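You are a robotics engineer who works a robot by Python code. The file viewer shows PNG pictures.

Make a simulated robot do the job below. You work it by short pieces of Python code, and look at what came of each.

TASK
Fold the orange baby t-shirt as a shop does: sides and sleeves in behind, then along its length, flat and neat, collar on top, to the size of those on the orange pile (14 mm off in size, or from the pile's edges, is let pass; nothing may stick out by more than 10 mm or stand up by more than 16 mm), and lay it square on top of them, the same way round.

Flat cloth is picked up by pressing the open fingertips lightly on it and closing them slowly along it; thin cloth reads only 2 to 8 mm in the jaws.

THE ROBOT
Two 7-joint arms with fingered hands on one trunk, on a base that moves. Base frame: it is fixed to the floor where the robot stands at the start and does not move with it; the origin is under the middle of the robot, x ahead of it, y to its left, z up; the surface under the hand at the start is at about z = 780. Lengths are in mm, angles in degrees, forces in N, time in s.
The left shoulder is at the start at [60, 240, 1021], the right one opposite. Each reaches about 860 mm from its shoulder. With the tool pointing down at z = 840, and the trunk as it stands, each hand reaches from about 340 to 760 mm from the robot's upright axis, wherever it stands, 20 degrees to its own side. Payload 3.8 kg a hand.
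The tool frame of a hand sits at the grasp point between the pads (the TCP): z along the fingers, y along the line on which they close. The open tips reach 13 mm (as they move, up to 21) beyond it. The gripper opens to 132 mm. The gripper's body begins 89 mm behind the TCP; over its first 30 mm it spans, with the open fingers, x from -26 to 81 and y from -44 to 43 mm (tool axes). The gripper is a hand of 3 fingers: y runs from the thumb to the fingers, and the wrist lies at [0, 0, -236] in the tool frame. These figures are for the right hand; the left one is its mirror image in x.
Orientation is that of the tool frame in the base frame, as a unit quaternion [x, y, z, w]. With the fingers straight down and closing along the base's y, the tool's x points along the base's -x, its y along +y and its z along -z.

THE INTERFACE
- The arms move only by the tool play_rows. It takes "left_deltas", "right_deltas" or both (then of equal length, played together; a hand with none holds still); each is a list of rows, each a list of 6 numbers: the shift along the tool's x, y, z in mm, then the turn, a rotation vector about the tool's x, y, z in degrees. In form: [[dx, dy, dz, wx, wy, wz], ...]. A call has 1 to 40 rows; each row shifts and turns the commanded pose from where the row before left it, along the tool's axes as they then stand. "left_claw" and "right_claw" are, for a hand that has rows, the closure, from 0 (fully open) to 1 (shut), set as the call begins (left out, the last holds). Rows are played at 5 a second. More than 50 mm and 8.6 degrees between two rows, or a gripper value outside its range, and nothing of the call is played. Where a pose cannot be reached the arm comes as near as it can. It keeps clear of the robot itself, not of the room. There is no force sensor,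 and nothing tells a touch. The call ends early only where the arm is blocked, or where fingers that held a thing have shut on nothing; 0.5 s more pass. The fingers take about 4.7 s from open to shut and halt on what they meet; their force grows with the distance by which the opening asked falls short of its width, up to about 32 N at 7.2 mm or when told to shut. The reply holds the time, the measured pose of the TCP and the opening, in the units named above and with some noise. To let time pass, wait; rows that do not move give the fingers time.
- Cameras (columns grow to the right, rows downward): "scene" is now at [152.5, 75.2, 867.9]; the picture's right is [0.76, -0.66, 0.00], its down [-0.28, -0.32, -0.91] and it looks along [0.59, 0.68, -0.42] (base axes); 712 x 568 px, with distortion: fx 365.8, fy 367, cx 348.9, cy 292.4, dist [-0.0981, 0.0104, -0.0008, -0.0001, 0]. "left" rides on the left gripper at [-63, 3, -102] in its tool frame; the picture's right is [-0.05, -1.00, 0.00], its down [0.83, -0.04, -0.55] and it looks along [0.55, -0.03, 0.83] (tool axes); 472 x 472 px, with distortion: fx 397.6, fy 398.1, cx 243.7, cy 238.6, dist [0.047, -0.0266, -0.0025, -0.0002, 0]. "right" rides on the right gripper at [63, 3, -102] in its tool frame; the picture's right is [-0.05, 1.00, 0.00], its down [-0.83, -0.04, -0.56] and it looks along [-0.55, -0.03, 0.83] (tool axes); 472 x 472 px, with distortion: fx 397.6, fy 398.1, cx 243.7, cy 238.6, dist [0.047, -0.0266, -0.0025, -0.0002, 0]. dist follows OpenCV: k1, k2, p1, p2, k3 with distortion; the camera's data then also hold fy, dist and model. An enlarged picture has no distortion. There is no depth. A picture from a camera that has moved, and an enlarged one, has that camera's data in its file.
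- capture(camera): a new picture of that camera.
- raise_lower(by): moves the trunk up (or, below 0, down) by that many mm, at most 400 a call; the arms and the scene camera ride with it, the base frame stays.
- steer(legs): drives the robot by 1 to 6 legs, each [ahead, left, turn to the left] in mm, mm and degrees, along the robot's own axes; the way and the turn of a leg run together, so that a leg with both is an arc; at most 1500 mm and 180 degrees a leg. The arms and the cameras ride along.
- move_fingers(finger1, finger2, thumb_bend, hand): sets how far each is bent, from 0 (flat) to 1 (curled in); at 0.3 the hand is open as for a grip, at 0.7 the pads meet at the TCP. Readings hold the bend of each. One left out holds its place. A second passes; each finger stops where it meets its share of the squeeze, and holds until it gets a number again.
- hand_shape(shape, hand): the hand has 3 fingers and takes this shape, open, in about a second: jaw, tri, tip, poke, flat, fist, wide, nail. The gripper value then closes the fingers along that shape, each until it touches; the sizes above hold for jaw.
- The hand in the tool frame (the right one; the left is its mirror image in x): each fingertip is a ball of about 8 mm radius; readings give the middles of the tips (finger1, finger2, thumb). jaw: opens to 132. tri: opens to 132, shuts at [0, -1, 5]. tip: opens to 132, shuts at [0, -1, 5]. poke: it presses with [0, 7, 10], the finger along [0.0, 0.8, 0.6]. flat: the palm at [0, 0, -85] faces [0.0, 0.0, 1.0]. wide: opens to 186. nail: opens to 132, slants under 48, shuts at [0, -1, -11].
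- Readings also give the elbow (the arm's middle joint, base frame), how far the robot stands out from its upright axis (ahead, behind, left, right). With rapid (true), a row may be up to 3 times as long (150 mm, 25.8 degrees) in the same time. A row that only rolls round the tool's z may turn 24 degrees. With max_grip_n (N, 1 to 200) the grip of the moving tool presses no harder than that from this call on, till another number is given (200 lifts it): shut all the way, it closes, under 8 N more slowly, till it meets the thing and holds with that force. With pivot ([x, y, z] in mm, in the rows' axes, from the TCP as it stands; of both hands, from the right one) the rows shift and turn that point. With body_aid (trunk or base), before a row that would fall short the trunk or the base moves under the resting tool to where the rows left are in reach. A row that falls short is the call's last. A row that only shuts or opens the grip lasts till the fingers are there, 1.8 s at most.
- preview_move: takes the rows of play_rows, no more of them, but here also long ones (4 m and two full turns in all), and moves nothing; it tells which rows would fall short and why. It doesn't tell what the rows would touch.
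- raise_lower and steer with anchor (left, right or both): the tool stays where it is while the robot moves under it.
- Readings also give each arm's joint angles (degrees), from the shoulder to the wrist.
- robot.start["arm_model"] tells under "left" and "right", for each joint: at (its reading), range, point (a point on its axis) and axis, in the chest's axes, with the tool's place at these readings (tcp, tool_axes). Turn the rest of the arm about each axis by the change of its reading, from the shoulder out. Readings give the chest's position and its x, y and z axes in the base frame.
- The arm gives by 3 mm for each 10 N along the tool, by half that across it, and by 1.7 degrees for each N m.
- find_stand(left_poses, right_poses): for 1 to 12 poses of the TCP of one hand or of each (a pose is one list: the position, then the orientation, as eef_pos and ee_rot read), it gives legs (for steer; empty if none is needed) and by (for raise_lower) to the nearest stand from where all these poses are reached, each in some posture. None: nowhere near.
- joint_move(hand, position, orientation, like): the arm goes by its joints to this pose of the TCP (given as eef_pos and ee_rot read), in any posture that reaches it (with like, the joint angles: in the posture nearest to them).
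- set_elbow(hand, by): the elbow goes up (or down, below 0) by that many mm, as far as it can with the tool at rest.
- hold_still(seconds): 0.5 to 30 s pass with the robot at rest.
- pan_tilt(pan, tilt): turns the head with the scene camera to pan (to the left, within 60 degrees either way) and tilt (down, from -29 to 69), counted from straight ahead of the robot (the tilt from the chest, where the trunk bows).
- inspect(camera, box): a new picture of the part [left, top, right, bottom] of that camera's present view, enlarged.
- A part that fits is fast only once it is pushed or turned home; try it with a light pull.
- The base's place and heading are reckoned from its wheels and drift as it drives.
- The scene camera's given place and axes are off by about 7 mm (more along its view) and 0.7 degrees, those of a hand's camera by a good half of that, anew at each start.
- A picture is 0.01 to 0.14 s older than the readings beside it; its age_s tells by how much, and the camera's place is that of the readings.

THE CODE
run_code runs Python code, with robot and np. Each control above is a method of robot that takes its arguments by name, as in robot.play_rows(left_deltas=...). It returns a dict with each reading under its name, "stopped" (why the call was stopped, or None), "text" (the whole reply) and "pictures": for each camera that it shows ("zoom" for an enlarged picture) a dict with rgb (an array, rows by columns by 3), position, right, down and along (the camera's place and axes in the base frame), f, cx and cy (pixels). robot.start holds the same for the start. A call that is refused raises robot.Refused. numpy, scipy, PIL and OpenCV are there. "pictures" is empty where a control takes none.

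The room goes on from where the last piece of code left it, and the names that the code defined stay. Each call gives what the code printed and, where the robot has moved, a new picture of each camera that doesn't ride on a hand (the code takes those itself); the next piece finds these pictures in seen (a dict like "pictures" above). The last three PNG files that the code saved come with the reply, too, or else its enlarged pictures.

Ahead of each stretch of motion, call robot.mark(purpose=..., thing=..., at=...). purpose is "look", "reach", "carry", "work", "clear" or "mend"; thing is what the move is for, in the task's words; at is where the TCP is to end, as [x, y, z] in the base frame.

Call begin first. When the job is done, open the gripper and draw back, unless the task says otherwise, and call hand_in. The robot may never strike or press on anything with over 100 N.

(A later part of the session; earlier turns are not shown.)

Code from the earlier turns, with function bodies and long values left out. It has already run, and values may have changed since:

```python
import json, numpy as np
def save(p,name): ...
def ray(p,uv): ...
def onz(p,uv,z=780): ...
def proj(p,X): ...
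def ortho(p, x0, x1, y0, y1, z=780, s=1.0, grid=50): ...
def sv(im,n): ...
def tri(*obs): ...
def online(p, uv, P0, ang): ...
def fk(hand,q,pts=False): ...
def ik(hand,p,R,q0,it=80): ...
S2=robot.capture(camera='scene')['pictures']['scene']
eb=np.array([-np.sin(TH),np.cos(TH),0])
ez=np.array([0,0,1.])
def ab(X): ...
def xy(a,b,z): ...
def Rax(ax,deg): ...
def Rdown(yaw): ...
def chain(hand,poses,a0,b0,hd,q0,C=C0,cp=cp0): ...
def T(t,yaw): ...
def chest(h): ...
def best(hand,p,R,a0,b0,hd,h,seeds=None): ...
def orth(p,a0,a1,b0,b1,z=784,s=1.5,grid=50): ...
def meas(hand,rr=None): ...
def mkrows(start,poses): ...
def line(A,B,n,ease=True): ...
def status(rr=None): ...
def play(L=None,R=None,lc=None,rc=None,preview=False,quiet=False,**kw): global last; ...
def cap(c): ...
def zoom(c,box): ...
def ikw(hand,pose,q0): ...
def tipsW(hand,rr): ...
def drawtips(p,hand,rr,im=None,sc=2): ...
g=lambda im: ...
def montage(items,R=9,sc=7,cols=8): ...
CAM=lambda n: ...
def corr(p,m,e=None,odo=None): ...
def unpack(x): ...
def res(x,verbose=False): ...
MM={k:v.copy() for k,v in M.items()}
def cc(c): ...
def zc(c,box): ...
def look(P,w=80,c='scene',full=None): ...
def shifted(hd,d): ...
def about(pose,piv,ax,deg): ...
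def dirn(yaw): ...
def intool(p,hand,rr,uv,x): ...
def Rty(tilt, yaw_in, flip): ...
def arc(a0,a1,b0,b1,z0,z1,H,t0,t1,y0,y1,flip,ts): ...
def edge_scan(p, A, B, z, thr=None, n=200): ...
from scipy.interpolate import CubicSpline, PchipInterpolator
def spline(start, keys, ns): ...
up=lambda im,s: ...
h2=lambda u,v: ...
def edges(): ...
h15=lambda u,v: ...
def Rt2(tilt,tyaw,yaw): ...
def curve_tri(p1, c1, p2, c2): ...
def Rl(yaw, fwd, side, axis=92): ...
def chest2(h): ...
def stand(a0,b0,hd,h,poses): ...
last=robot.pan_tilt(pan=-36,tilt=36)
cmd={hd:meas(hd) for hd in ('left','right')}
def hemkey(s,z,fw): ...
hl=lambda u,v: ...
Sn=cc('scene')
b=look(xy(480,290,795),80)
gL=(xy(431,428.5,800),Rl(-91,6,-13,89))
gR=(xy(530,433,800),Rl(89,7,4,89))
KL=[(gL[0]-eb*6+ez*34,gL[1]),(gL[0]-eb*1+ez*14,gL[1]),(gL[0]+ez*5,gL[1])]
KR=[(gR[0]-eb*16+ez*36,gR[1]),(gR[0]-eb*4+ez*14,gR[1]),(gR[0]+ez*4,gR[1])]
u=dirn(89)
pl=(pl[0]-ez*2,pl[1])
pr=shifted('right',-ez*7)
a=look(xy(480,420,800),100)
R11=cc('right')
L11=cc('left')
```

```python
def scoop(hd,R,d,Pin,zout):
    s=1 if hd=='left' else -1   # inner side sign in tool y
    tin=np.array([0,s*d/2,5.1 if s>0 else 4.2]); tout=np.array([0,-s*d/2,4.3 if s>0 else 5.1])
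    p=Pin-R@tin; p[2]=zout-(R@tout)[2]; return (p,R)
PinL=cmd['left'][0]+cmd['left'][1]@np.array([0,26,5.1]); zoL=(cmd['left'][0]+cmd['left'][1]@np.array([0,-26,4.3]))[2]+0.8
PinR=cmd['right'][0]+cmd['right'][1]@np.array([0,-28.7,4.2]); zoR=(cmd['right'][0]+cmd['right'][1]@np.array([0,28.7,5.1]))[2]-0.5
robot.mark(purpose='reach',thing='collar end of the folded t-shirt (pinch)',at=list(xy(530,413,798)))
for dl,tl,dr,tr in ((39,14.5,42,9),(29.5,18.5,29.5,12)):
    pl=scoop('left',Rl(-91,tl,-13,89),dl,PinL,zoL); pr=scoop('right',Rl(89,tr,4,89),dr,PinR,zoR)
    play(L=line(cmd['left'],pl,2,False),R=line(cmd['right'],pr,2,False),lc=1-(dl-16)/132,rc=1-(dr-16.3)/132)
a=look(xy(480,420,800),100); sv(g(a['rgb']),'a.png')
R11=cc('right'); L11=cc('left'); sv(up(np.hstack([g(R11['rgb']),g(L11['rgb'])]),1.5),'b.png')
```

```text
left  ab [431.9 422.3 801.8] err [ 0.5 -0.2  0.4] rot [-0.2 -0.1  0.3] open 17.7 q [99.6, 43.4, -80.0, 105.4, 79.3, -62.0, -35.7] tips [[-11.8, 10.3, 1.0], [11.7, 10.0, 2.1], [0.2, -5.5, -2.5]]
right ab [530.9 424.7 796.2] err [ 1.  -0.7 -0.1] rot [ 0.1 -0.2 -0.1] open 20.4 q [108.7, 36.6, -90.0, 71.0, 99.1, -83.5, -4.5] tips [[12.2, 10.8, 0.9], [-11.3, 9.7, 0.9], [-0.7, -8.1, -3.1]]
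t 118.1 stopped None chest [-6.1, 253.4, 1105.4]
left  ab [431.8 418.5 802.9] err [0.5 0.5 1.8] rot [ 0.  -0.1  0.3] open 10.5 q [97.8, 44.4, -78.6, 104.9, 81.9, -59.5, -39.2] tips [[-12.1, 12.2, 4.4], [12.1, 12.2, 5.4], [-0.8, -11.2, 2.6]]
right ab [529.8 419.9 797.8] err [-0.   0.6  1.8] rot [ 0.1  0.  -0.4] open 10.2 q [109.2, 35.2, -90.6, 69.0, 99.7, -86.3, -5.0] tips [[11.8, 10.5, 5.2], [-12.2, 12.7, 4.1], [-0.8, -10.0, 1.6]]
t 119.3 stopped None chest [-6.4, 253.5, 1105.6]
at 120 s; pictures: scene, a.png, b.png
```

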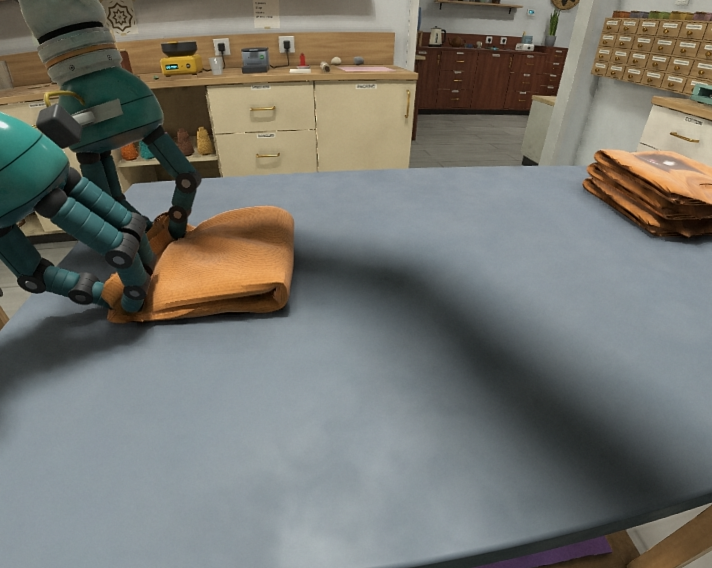

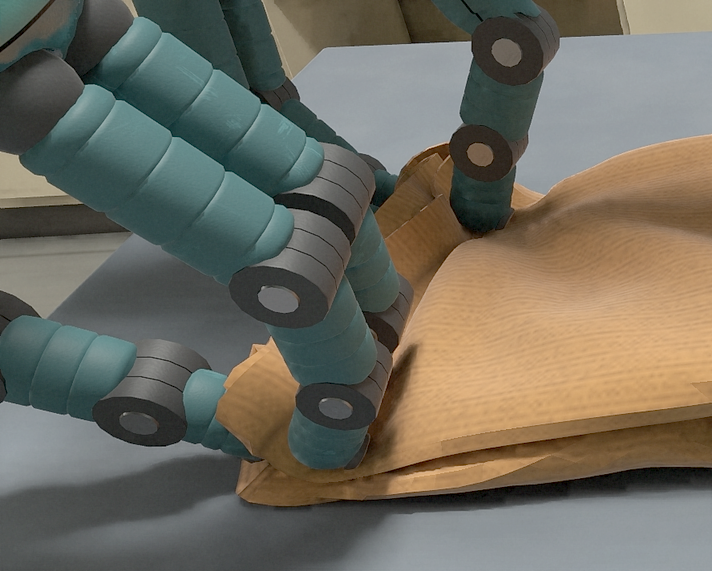

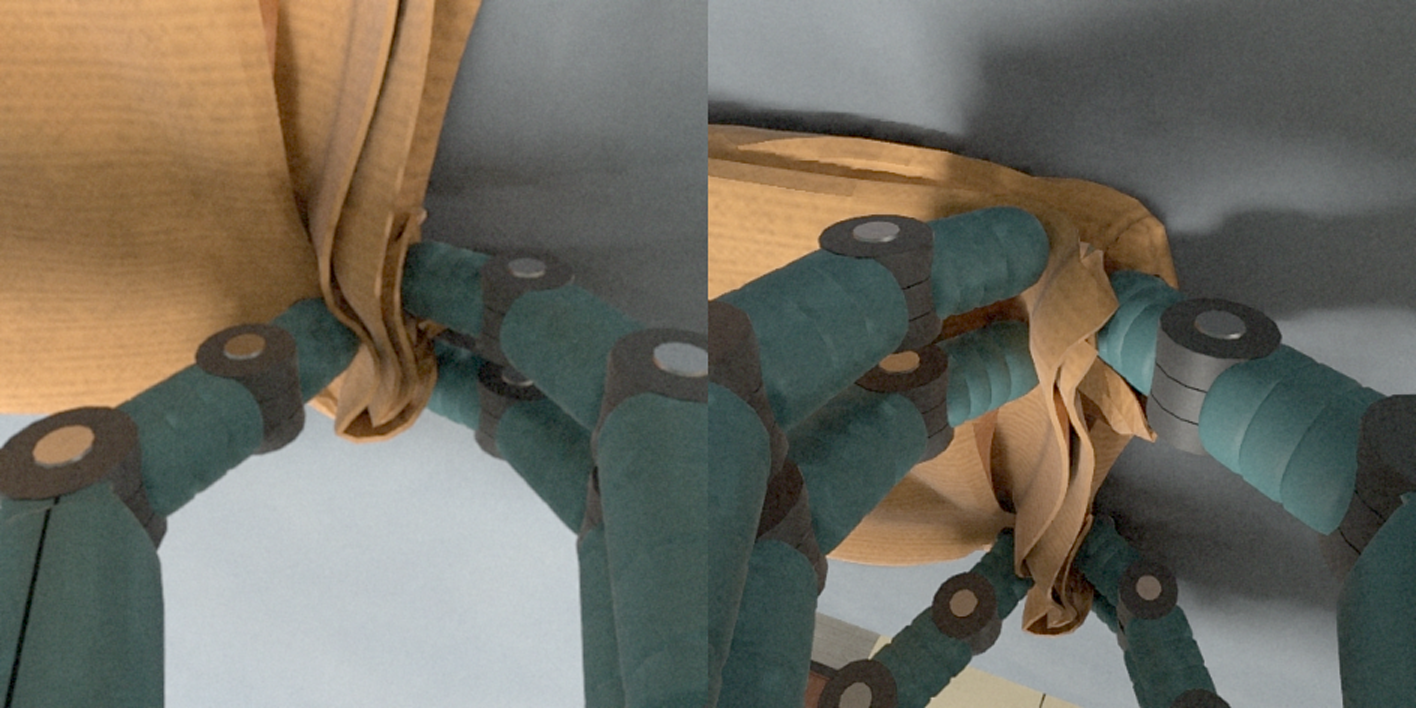

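```python
zl=zc('left',[190,110,350,270]); zl2=zc('left',[160,310,320,470]); zr=zc('right',[190,120,350,280])
sv(up(np.hstack([g(zl['rgb']),g(zl2['rgb']),g(zr['rgb'])]),1.0),'a.png')
a=look(xy(425,425,795),42); sv(g(a['rgb']),'b.png')
```

```text
at 120 s; pictures: a.png, b.png
```

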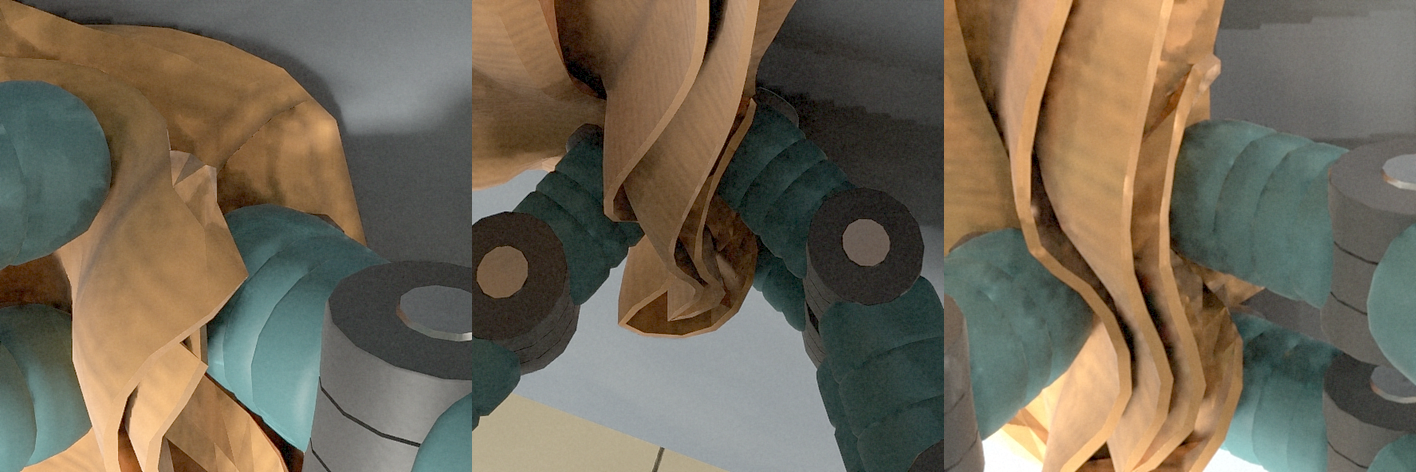

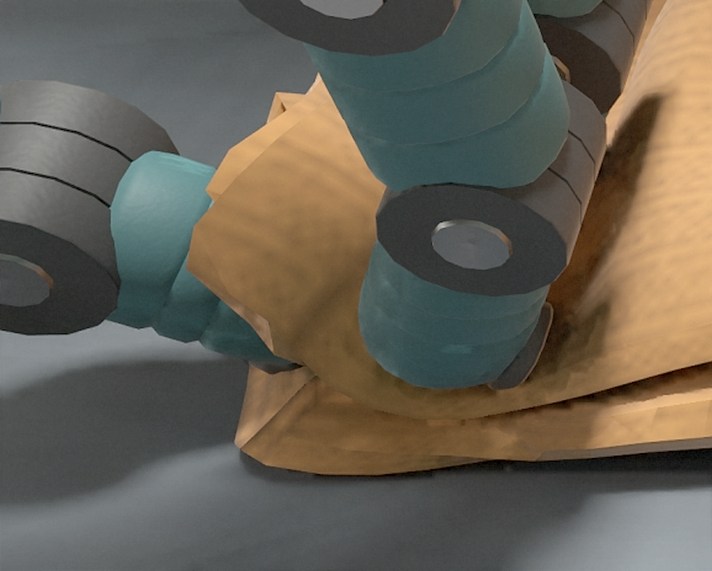

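```python
robot.mark(purpose='mend',thing='hem of the folded t-shirt',at=list(xy(530,462,812)))
KL=[(xy(431,428,809),Rl(-91,12,-13,89)),(xy(431,445,812),Rl(-91,4,-13,89)),(xy(431,460,814),Rl(-91,2,-13,89))]
KR=[(xy(531,430,805),Rl(89,8,4,89)),(xy(532,448,809),Rl(89,2,4,89)),(xy(532,464,812),Rl(89,0,4,89))]
play(L=spline(cmd['left'],KL,[4,3,3]),R=spline(cmd['right'],KR,[4,3,3]),lc=0.78,rc=0.78)
a=look(xy(480,390,800),135); sv(g(a['rgb']),'a.png')
R11=cc('right'); L11=cc('left'); sv(up(np.hstack([g(R11['rgb']),g(L11['rgb'])]),1.5),'b.png')
```

```text
left  ab [431.6 460.2 813.8] err [ 0.6  0.2 -0.2] rot [-0.2  0.   0.2] open 30.6 q [104.7, 43.2, -82.9, 106.9, 75.1, -71.1, -29.8] tips [[-12.7, 23.4, 4.3], [11.8, 23.0, 5.8], [0.1, -23.8, 2.8]]
right ab [532.1 463.8 811.4] err [ 0.1 -0.2 -0.6] rot [-0.4  0.1  0.1] open 28.6 q [108.4, 36.8, -85.9, 70.6, 98.4, -78.6, -4.9] tips [[12.1, 21.2, 5.4], [-11.5, 23.2, 5.1], [0.3, -25.0, 5.6]]
t 122.3 stopped None chest [-6.0, 253.8, 1105.5]
at 123 s; pictures: scene, a.png, b.png
```

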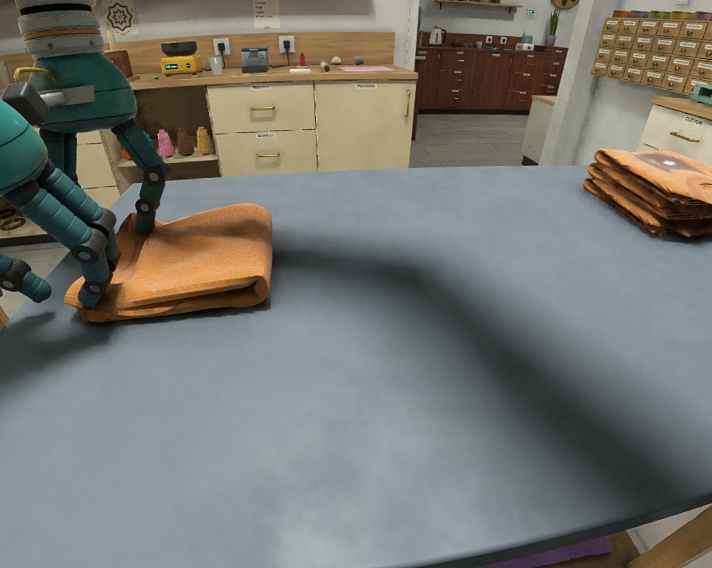

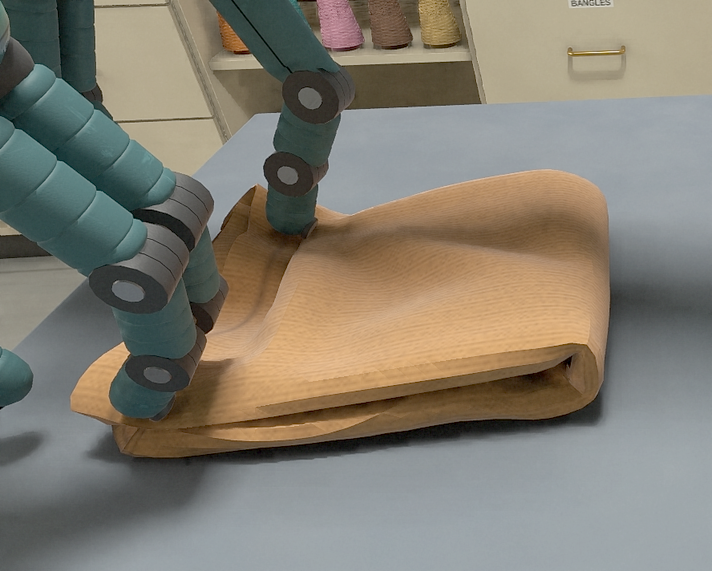

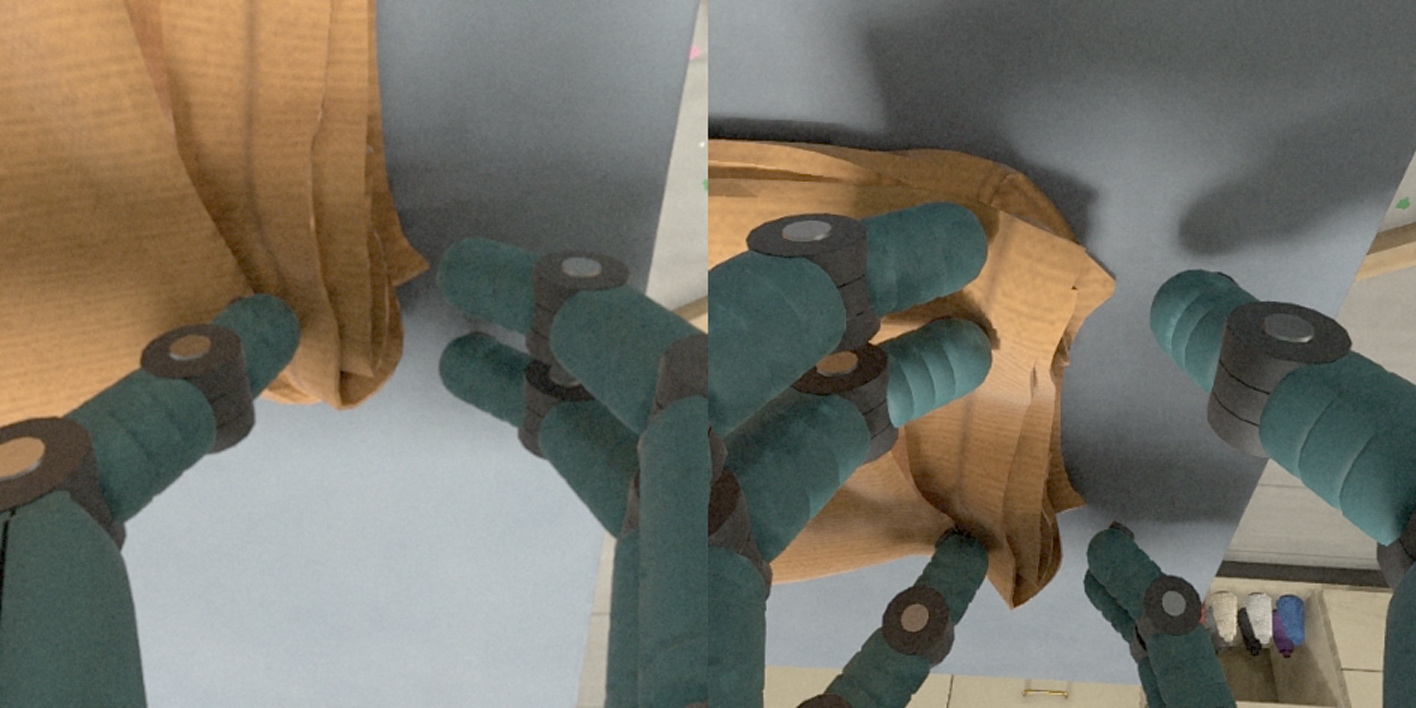

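```python
robot.mark(purpose='reach',thing='fold of the folded t-shirt',at=list(xy(525,312,850)))
KL=[(xy(431,462,835),Rl(-91,1,-13,89)),(xy(430,400,868),Rl(-91,-8,-13,89)),(xy(429,322,855),Rl(-91,-20,-13,89))]
KR=[(xy(532,466,835),Rl(89,0,4,89)),(xy(529,400,868),Rl(89,-8,4,89)),(xy(525,318,855),Rl(89,-20,4,89))]
play(L=spline(cmd['left'],KL,[2,4,5]),R=spline(cmd['right'],KR,[2,4,5]),lc=0.74,rc=0.74)
a=look(xy(480,380,800),140); sv(g(a['rgb']),'a.png')
R11=cc('right'); L11=cc('left'); sv(up(np.hstack([g(R11['rgb']),g(L11['rgb'])]),1.5),'b.png')
Sn=cc('scene'); sv(np.hstack([orth(Sn,380,600,260,500,z=794,s=2,grid=20),orth(L11,380,600,260,500,z=794,s=2,grid=20),orth(R11,380,600,260,500,z=794,s=2,grid=20)]),'c.png')
```

```text
left  ab [428.8 321.5 855.4] err [-0.2 -0.5  0.4] rot [0.  0.2 0.1] open 35.4 q [121.2, 9.8, -86.7, 91.3, 78.2, -93.8, -9.5] tips [[-11.4, 26.8, 5.1], [12.2, 25.0, 5.6], [0.4, -26.7, 4.7]]
right ab [525.4 317.4 854.6] err [ 0.4 -0.6 -0.4] rot [-0.  -0.   0.1] open 32.6 q [97.6, 77.7, -78.6, 113.3, 96.8, -58.3, -4.3] tips [[11.7, 24.6, 5.3], [-12.3, 25.1, 4.9], [-0.2, -26.7, 5.4]]
t 125.2 stopped None chest [-6.0, 253.5, 1105.8]
at 125 s; pictures: scene, a.png, b.png, c.png
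```

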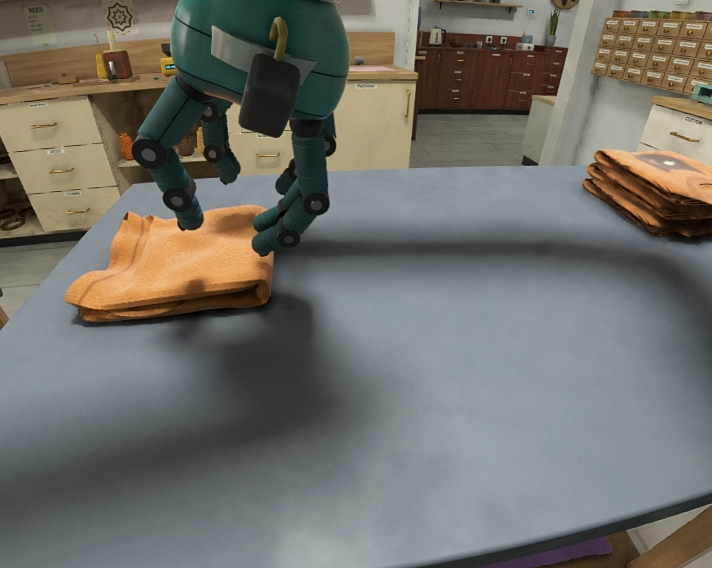

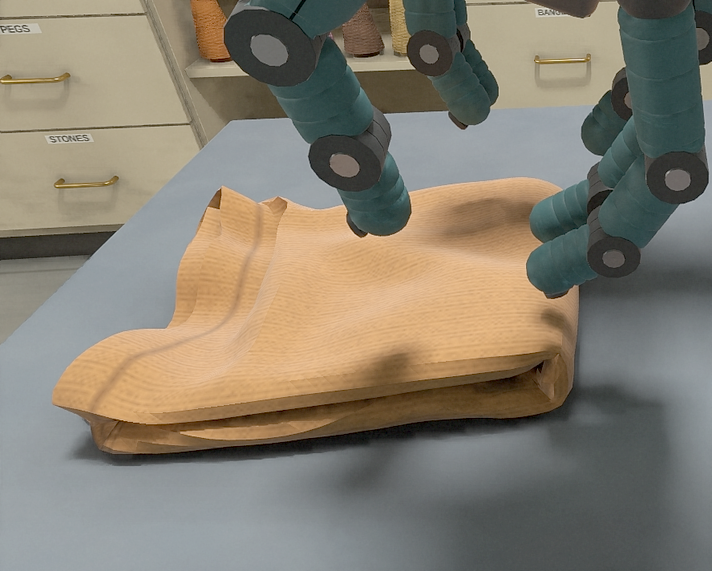

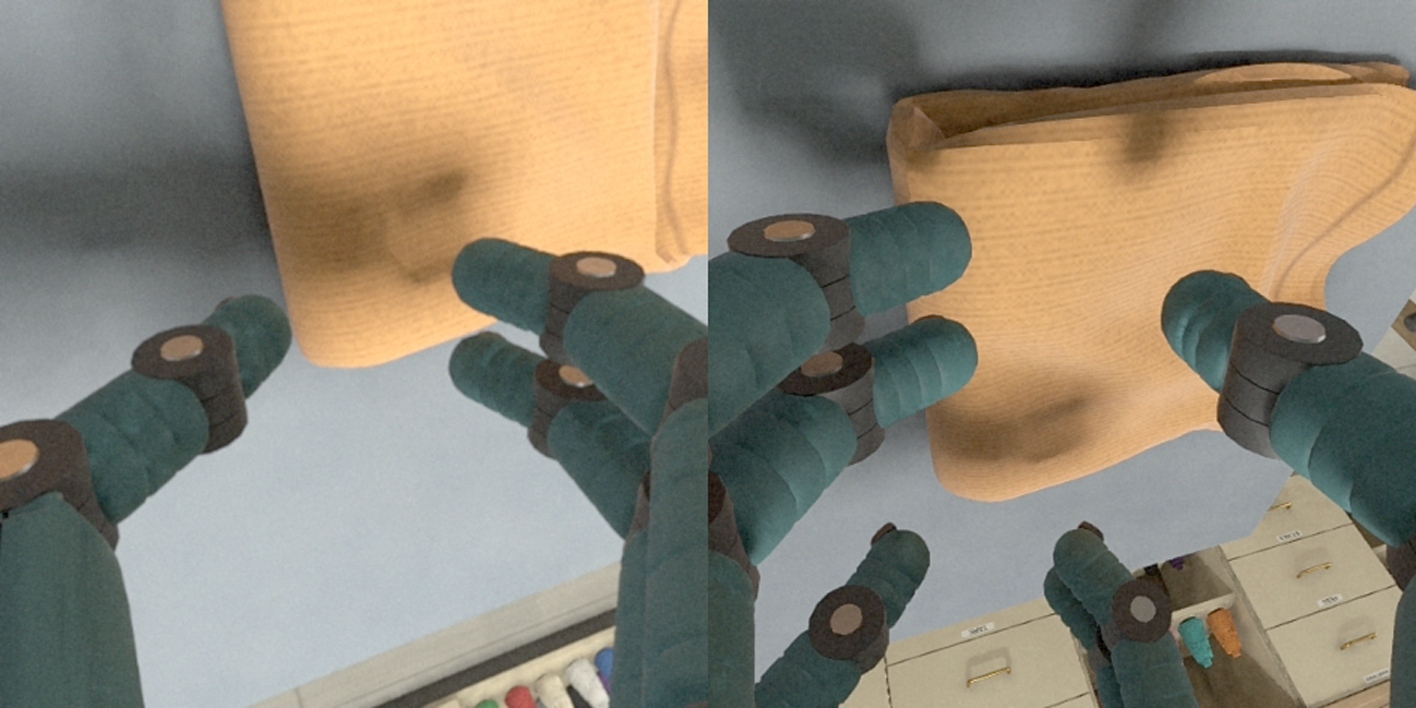

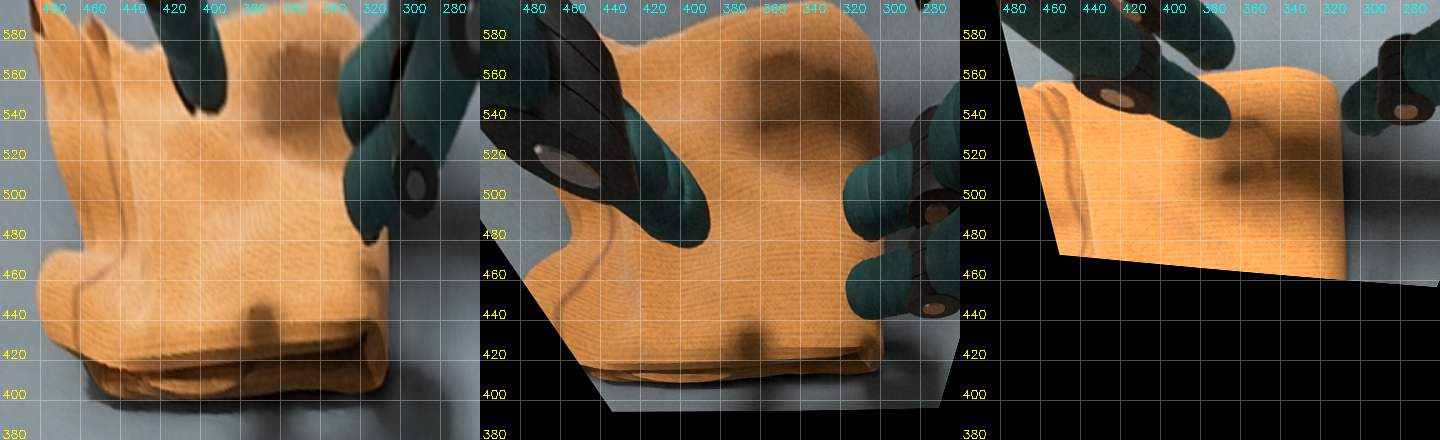

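```python
def Rp(hand,fwd,side=None):
    # after turning by -90: axis heading 180 is 'toward the collar'; fwd<0: wrist far
    return Rl(180,fwd,-13 if side is None else side,0) if hand=='left' else Rl(0,fwd,4 if side is None else side,0)
print(ab(Rp('left',20)[:,2]),ab(Rp('right',20)[:,2]))
for a0,b0,hd in ((30,-207,0),(30,-235,0),(60,-225,0),(250,-580,45),(330,-600,55)):
  for h_ in (20,60,90):
    s=f'{a0} {b0} {hd} h{h_}: '
    for tl,aa in ((15,612),(25,615),(35,620),(45,622)):
        s+=f' t{tl} '+str(stand(a0,b0,hd,h_,[('left',xy(aa,-159,862),Rp('left',tl)),('right',xy(aa,-255,862),Rp('right',tl))]))
    s+=' start '+str(stand(a0,b0,hd,h_,[('left',xy(440,-159,990),Rp('left',0)),('right',xy(440,-255,990),Rp('right',0))]))
    print(s)
```

```text
[-0.3 -0.2 -0.9] [-0.3  0.1 -0.9]
30 -207 0 h20:  t15 [18.2 16.5] t25 [7.1 4.3] t35 [-5.7 -7.6] t45 [ -9.1 -18.3] start [25.2 21.1]
30 -207 0 h60:  t15 [20.6 19. ] t25 [8.4 4.3] t35 [-30.5 -23.3] t45 [-25.4 -30.3] start [27.  26.1]
30 -207 0 h90:  t15 [22.1 20.4] t25 [ 8.4 -9. ] t35 [-42.5 -39.4] t45 [-41.9 -45.5] start [26.1 29.4]
30 -235 0 h20:  t15 [18. 16.] t25 [7.3 1.1] t35 [-14.  -14.2] t45 [ -9.9 -23.2] start [24.7 21.3]
30 -235 0 h60:  t15 [20.4 18.3] t25 [ 8.8 -9.3] t35 [ -9.4 -32.1] t45 [-18.  -38.6] start [25.  26.2]
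30 -235 0 h90:  t15 [21.9 19.7] t25 [  9.4 -16.5] t35 [-27.9 -48.5] t45 [-34.2 -54.2] start [24.1 29.5]
60 -225 0 h20:  t15 [20.6 18.9] t25 [11.4  9.5] t35 [-2.2 -7.3] t45 [-24.6 -18.2] start [22.2 21.9]
60 -225 0 h60:  t15 [23.1 21.6] t25 [13.3 11.3] t35 [-6.2 -6.7] t45 [-13.6 -15.3] start [19.8 26.9]
60 -225 0 h90:  t15 [24.8 23.2] t25 [14.4 12.1] t35 [ -5.  -20.5] t45 [-18.  -27.7] start [18.8 25.9]
250 -580 45 h20:  t15 [ 0.  33.3] t25 [-13.1  32.1] t35 [-25.9  29. ] t45 [-21.8  24.8] start [11.  24.1]
250 -580 45 h60:  t15 [ 0.  36.1] t25 [-4.9 34.5] t35 [-5.9 30.7] t45 [-6.2 25.8] start [14.7 27. ]
250 -580 45 h90:  t15 [ 0.  37.9] t25 [-3.6 36. ] t35 [-14.2  31.7] t45 [-20.   26.3] start [13.3 26.9]
330 -600 55 h20:  t15 [ 0.  32.8] t25 [-11.5  35.8] t35 [-45.7  39.4] t45 [-36.9  36.7] start [ 8.2 14.9]
330 -600 55 h60:  t15 [ 0.  34.3] t25 [-5.7 37.6] t35 [-25.2  41.3] t45 [-18.4  37.8] start [ 7.  14.8]
330 -600 55 h90:  t15 [ 0. 36.] t25 [ 0.  39.7] t35 [-10.9  42.3] t45 [-4.7 38.3] start [ 5.4 14.6]
at 125 s; pictures: none, as the robot has not moved
```

```python
def byouter(hd,R,d,Pout):
    t=np.array([0,d/2,5.1]) if hd=='left' else np.array([0,-d/2,4.2])
    return (Pout-R@t,R)
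RL=Rl(-89,-38,-13,91); RR2=Rl(91,-38,4,91)
gL=byouter('left',RL,48,xy(437,285,797)); gR=byouter('right',RR2,48,xy(532,298,792.5))
print(ab(gL[0]),ab(gR[0]))
LL=spline(cmd['left'],[(gL[0]+ez*18-eb*2,gL[1]),gL],[5,4]); RR_=spline(cmd['right'],[(gR[0]+ez*18-eb*2,gR[1]),gR],[5,4])
o=play(L=LL,R=RR_,preview=True)
if 'every row is in reach' in o['text']:
    play(L=LL,R=RR_,lc=0.76,rc=0.76)
    a=look(xy(450,320,800),100); sv(g(a['rgb']),'a.png')
    R11=cc('right'); L11=cc('left'); sv(up(np.hstack([g(R11['rgb']),g(L11['rgb'])]),1.5),'b.png')
```

```text
[432.5 300.7 815.3] [533.  314.3 810.5]
every row is in reach
left fingertips at the last pose, as now bent (base frame): [[371.0, 352.0, 793.0], [394.0, 357.0, 799.0], [367.0, 393.0, 828.0]]
right fingertips at the last pose, as now bent (base frame): [[456.0, 422.0, 823.0], [479.0, 426.0, 821.0], [473.0, 384.0, 790.0]]
left  ab [433.4 299.8 814.9] err [ 0.9 -0.9 -0.4] rot [-0.1  0.2 -0. ] open 30.3 q [124.6, -10.8, -98.7, 67.1, 82.5, -99.8, -9.6] tips [[-10.9, 24.3, 6.2], [11.6, 23.6, 6.4], [-0.5, -24.9, 3.5]]
right ab [533.3 313.5 810.3] err [ 0.4 -0.8 -0.2] rot [-0.4 -0.  -0.3] open 31.3 q [83.0, 83.2, -77.8, 113.5, 101.3, -33.1, -21.4] tips [[12.0, 23.9, 4.5], [-12.1, 23.8, 5.2], [0.9, -25.2, 4.2]]
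t 127.4 stopped None chest [-5.9, 253.5, 1105.4]
at 127 s; pictures: scene, a.png, b.png
```

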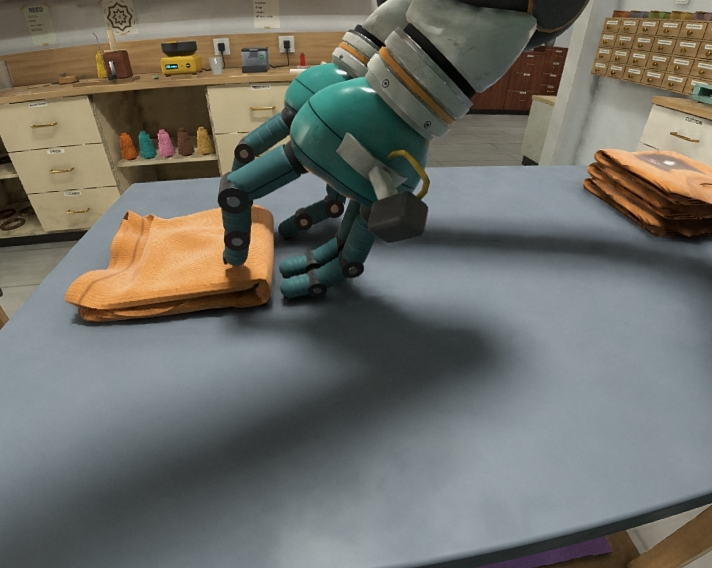

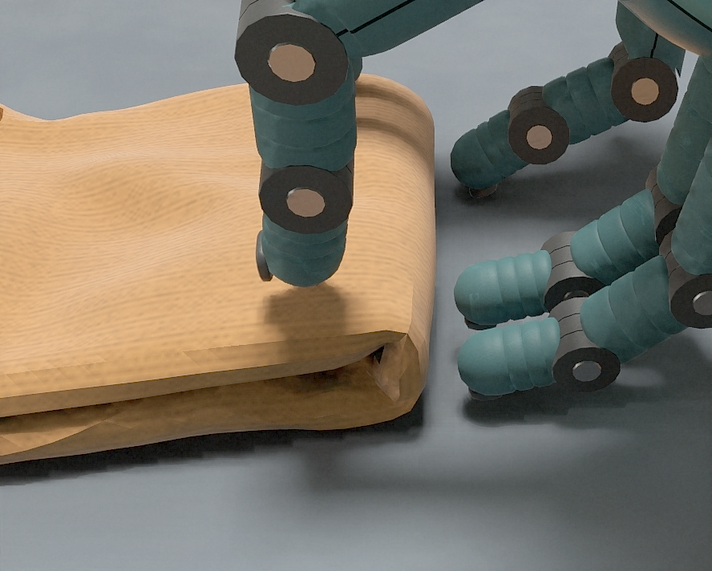

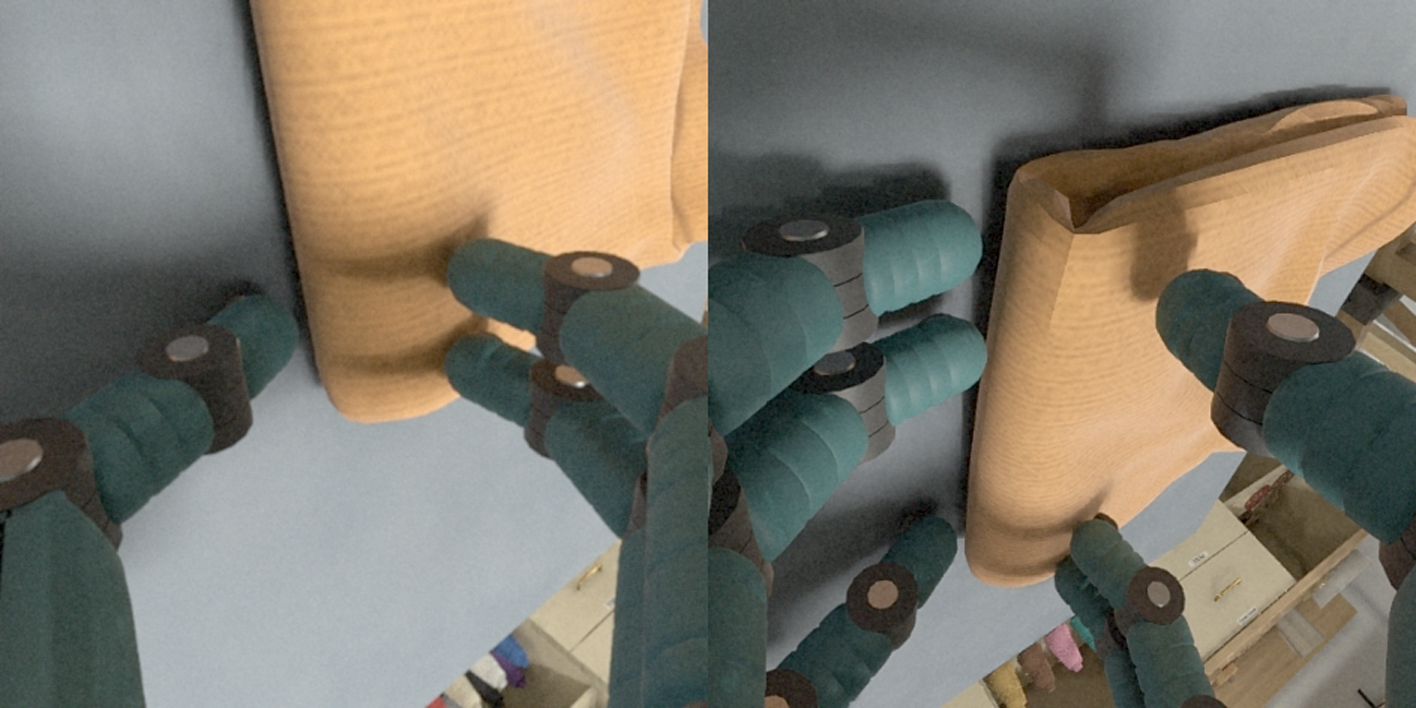

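```python
robot.mark(purpose='reach',thing='fold of the folded t-shirt (grip)',at=list(xy(532,334,801)))
aL=byouter('left',RL,48,xy(436.5,293,796.5)); aR=byouter('right',RR2,48,xy(531.5,305,792))
play(L=line(cmd['left'],aL,2),R=line(cmd['right'],aR,2),quiet=True)
eL=byouter('left',RL,19,xy(436,316,796.5)); eR=byouter('right',RR2,19,xy(531,328,792))
play(L=line(aL,eL,4,False)+[eL]*4,R=line(aR,eR,4,False)+[eR]*4,lc=1,rc=1,max_grip_n=12)
a=look(xy(450,330,800),100); sv(g(a['rgb']),'a.png')
R11=cc('right'); L11=cc('left'); sv(up(np.hstack([g(R11['rgb']),g(L11['rgb'])]),1.5),'b.png')
```

```text
left  ab [434.8 319.8 806.3] err [ 1.1 -0.5  0.2] rot [-0.1  0.1 -0.1] open 0.0 q [123.3, -7.9, -100.0, 70.3, 81.2, -98.7, -8.9] tips [[-12.7, 5.5, 6.6], [11.9, 5.6, 6.0], [0.0, -12.9, 5.3]]
right ab [531.7 332.2 801.4] err [ 0.1 -0.7  0.3] rot [-0.2 -0.  -0.3] open 0.0 q [83.5, 79.7, -78.3, 112.0, 97.9, -32.8, -17.9] tips [[11.1, 11.8, 5.7], [-12.1, 10.0, 6.9], [0.2, -9.8, 5.7]]
t 130.2 stopped None chest [-6.0, 253.6, 1105.4]
at 133 s; pictures: scene, a.png, b.png
```

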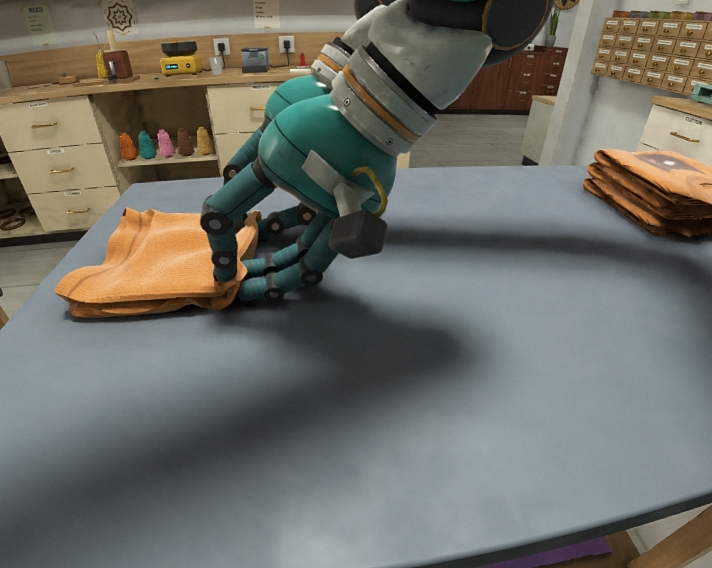

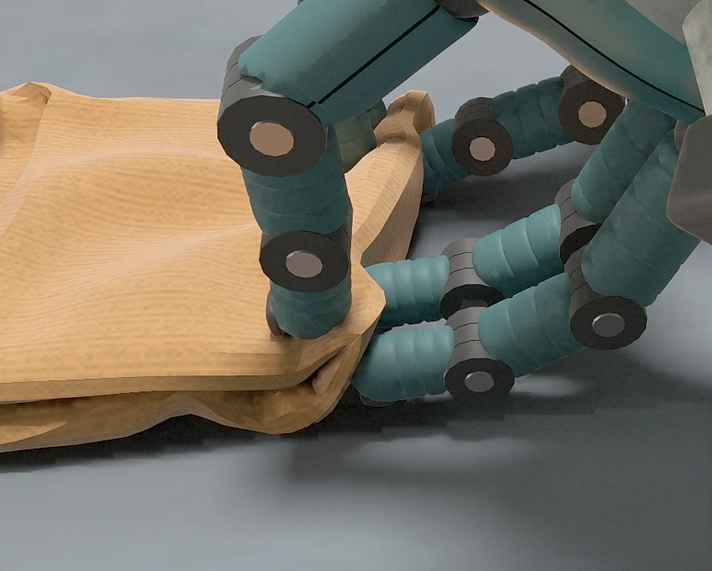

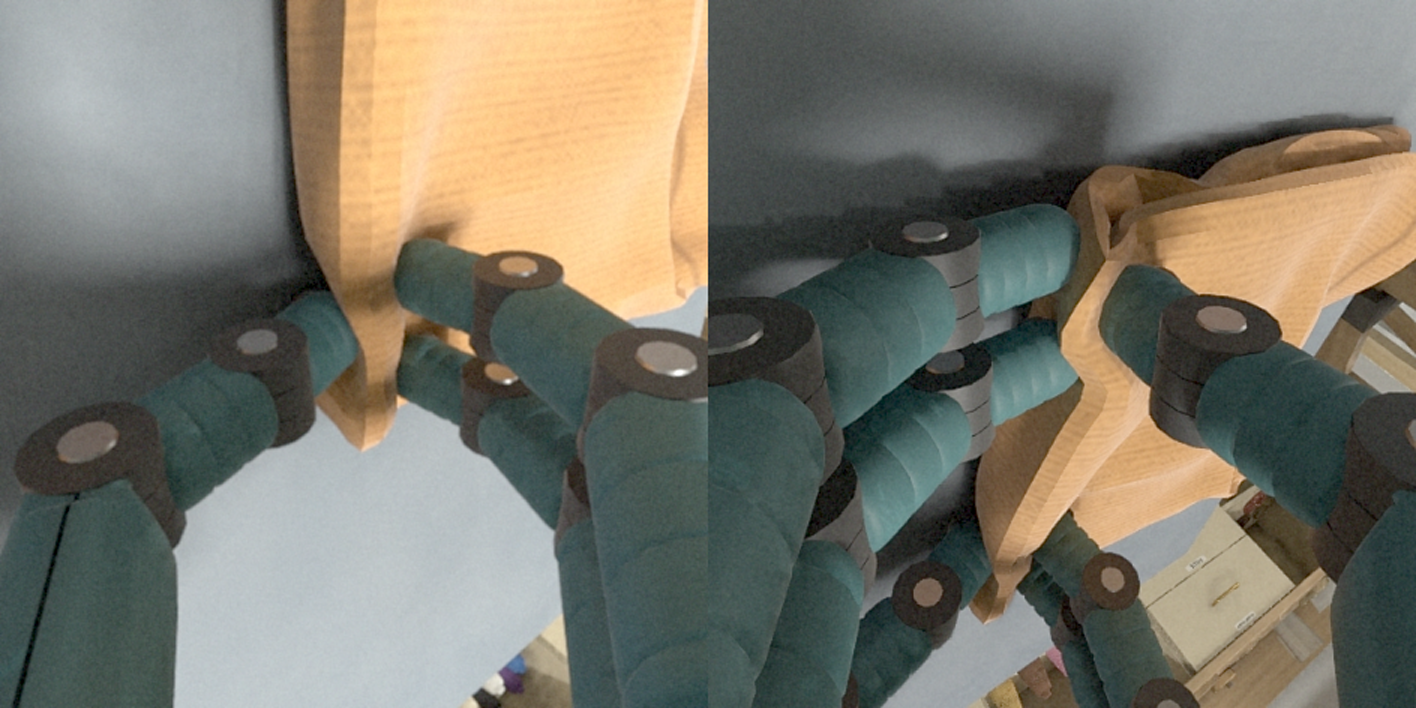

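```python
def pair(bL,z,fw,aL=433.7):
    return (xy(aL,bL,z+4),Rl(-89,fw,-13,91)),(xy(aL+97.5,bL+12,z),Rl(91,fw,4,91))
KK=[pair(312,825,-36),pair(285,875,-28),pair(262,925,-18)]
robot.mark(purpose='carry',thing='folded t-shirt to the orange pile',at=list(xy(615,-255,865)))
play(L=spline(cmd['left'],[k[0] for k in KK],[3,4,4]),R=spline(cmd['right'],[k[1] for k in KK],[3,4,4]))
a=look(xy(470,330,860),190); sv(g(a['rgb']),'a.png')
R11=cc('right'); L11=cc('left'); sv(up(np.hstack([g(R11['rgb']),g(L11['rgb'])]),1.5),'b.png')
```

```text
left  ab [434.3 260.7 929.7] err [ 0.6 -1.3  0.7] rot [ 0.  -0.2  0.1] open 0.0 q [131.9, 3.8, -81.2, 81.4, 88.0, -96.2, -10.6] tips [[-12.7, 5.5, 6.6], [11.9, 5.6, 6.0], [0.0, -12.9, 5.3]]
right ab [531.1 273.7 925.5] err [-0.1 -0.3  0.5] rot [ 0.1  0.3 -0.2] open 0.0 q [102.4, 86.4, -73.9, 114.7, 107.3, -68.2, -11.6] tips [[11.1, 11.8, 5.7], [-11.1, 8.8, 6.5], [0.1, -10.6, 5.3]]
t 135.7 stopped None chest [-5.9, 253.8, 1105.0]
at 136 s; pictures: scene, a.png, b.png
```

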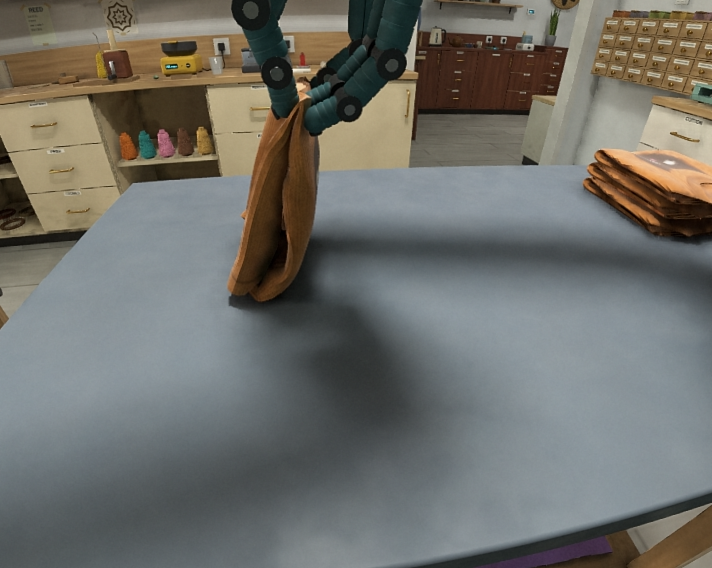

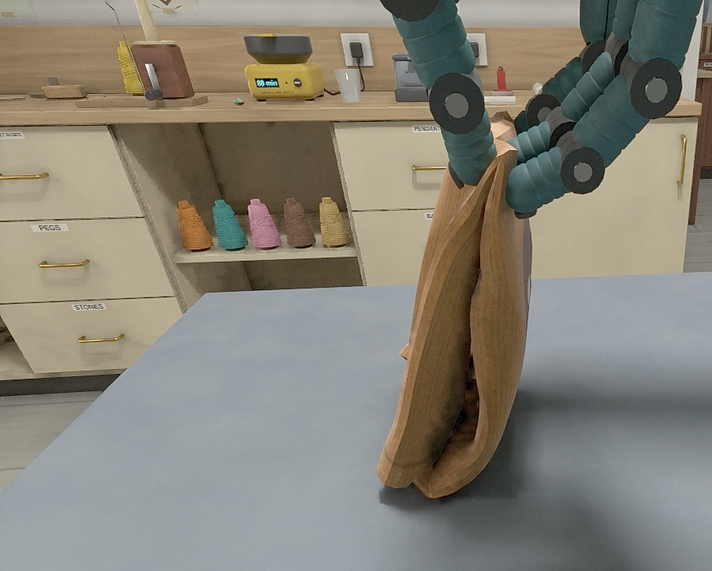

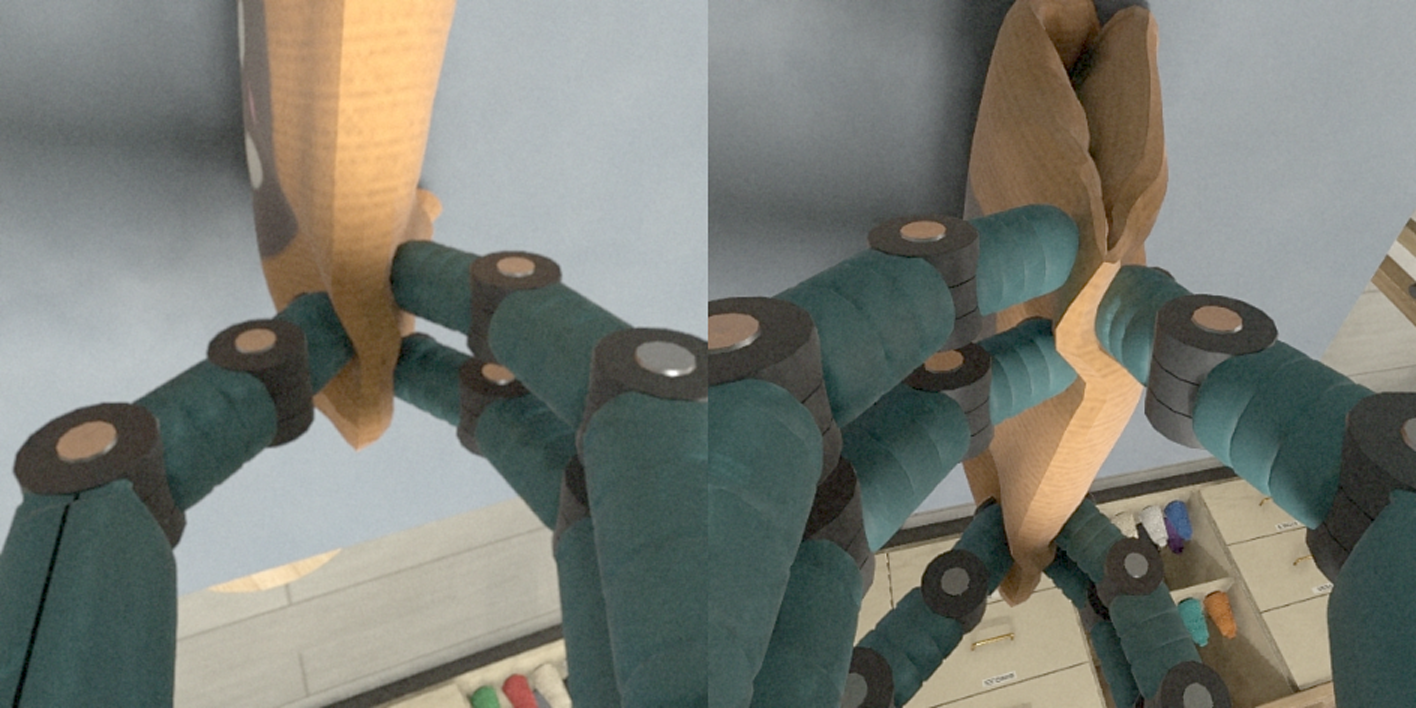

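```python
def dlt(hd_): return 6.8*dirn(hd_+90)-3*ez     # left arm: true minus told, relative to the right arm
def pairpose(mid,ax,fw,hd_,half=50.0):
    # ax: heading of the direction in which the thumb-left/finger-right side faces (hem side); fw>0: wrist toward it
    s=dirn(ax-90)
    return (mid-s*half-dlt(hd_),Rl(ax-180,fw,-13,ax)),(mid+s*half,Rl(ax,fw,4,ax))
lt=cmd['left'][0]+dlt(28); rt=cmd['right'][0]; mid0=(lt+rt)/2; print(ab(rt-lt),ab(mid0))
mid1=xy(11.5,235.4,0)+400*dirn(28)+1015*ez
n=20; LL=[];RR_=[]
cs=CubicSpline([0,0.25,1],np.array([mid0,xy(478,268,985),mid1]),bc_type='natural')
for i in range(1,n+1):
    t=i/n; e=np.clip((t-0.15)/0.85,0,1); e=0.5*e+0.5*e*e*(3-2*e)
    l,r_=pairpose(cs(t),92+(28-92)*e,-18*(1-min(1,t*1.5)),28); LL.append(l); RR_.append(r_)
print(ab(LL[0][0]-cmd['left'][0]),ab(RR_[0][0]-cmd['right'][0]))
o=play(L=LL,R=RR_,preview=True)
if 'every row is in reach' in o['text']: play(L=LL,R=RR_)
```

```text
[100.7   6.   -1. ] [480.9 271.  925.5]
[ 0.6 -0.7 12.6] [-0.1 -3.2 13.6]
every row is in reach
left fingertips at the last pose, as now bent (base frame): [[249.0, 518.0, 1009.0], [264.0, 500.0, 1015.0], [271.0, 520.0, 1013.0]]
right fingertips at the last pose, as now bent (base frame): [[318.0, 457.0, 1010.0], [331.0, 437.0, 1008.0], [308.0, 434.0, 1010.0]]
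left  ab [ 344.9  460.2 1018.2] err [ 0.5 -1.1  0.2] rot [-0.2  0.1  0.3] open 0.0 q [109.9, 55.6, -53.8, 116.3, 106.0, -92.7, -91.5] tips [[-12.7, 5.5, 6.6], [11.9, 5.6, 6.0], [-0.1, -12.6, 4.8]]
right ab [ 388.7  378.8 1015.1] err [ 0.5 -0.3  0.1] rot [-0.3  0.3  0. ] open 0.0 q [130.3, 58.3, -79.2, 114.4, 114.5, -84.7, 84.6] tips [[11.8, 9.7, 5.3], [-11.1, 8.8, 6.5], [0.3, -10.1, 4.3]]
t 140.8 stopped None chest [-5.4, 253.4, 1104.8]
at 141 s; pictures: scene
```

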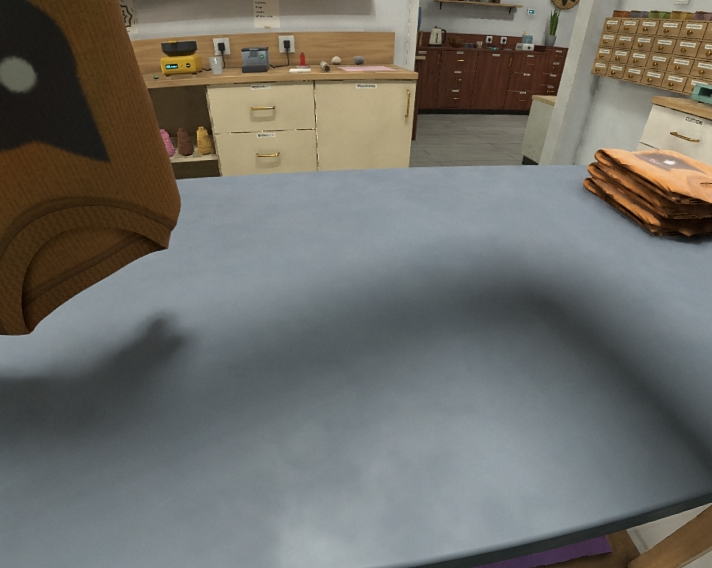

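```python
Sn=cc('scene'); print('neck points',ab(online(Sn,(168,248),mid1,38)),ab(online(Sn,(25,334),mid1,38)))
x,y,hd_=last['robot x, y, heading']; P0=np.array([x,y,0.]); P1=xy(25,60,0); P2=xy(52,-212,0)
th=10-hd_; d=Rax(ez,-(hd_+th/2))@(P1-P0)*(np.radians(th/2)/np.sin(np.radians(th/2))); d2=Rax(ez,-10)@(P2-P1)
legs=[[float(d[0]),float(d[1]),float(th)],[float(d2[0]),float(d2[1]),0.]]; print(legs)
last=robot.steer(legs=legs)
print(last['stopped'],last['robot x, y, heading'],ab(np.r_[last['robot x, y, heading'][:2],0]))
last=robot.pan_tilt(pan=0,tilt=18)
cmd={hd:meas(hd) for hd in ('left','right')}; status()
R12=cc('right'); L12=cc('left'); sv(up(np.hstack([g(R12['rgb']),g(L12['rgb'])]),1.5),'b.png')
```

```text
neck points [396.4 363.4 851.1] [352.  447.  825.5]
[[-29.792587656880343, -175.2092263882573, -28.200000000000003], [27.000000000000014, -272.0, 0.0]]
stopped in leg 2: the robot was blocked (the scanner: something stands in the base's way); the commanded pose is now the measured one [43.0, -58.1, 8.9] [ 32.3 -64.7   0. ]
left  ab [ 434.4  -32.1 1018.2] err [0. 0. 0.] rot [0. 0. 0.] open 0.0 q [110.0, 55.5, -53.8, 116.3, 106.0, -92.7, -91.4] tips [[-11.9, 4.9, 6.5], [11.9, 5.6, 6.0], [-0.5, -10.6, 4.9]]
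right ab [ 432.8 -124.7 1014.9] err [0. 0. 0.] rot [0. 0. 0.] open 0.0 q [130.2, 58.3, -79.2, 114.4, 114.5, -84.6, 84.5] tips [[11.8, 9.7, 5.3], [-11.1, 8.8, 6.5], [0.3, -10.1, 4.3]]
t 150.7 stopped None chest [75.0, -53.3, 1104.8]
at 151 s; pictures: scene, b.png
```

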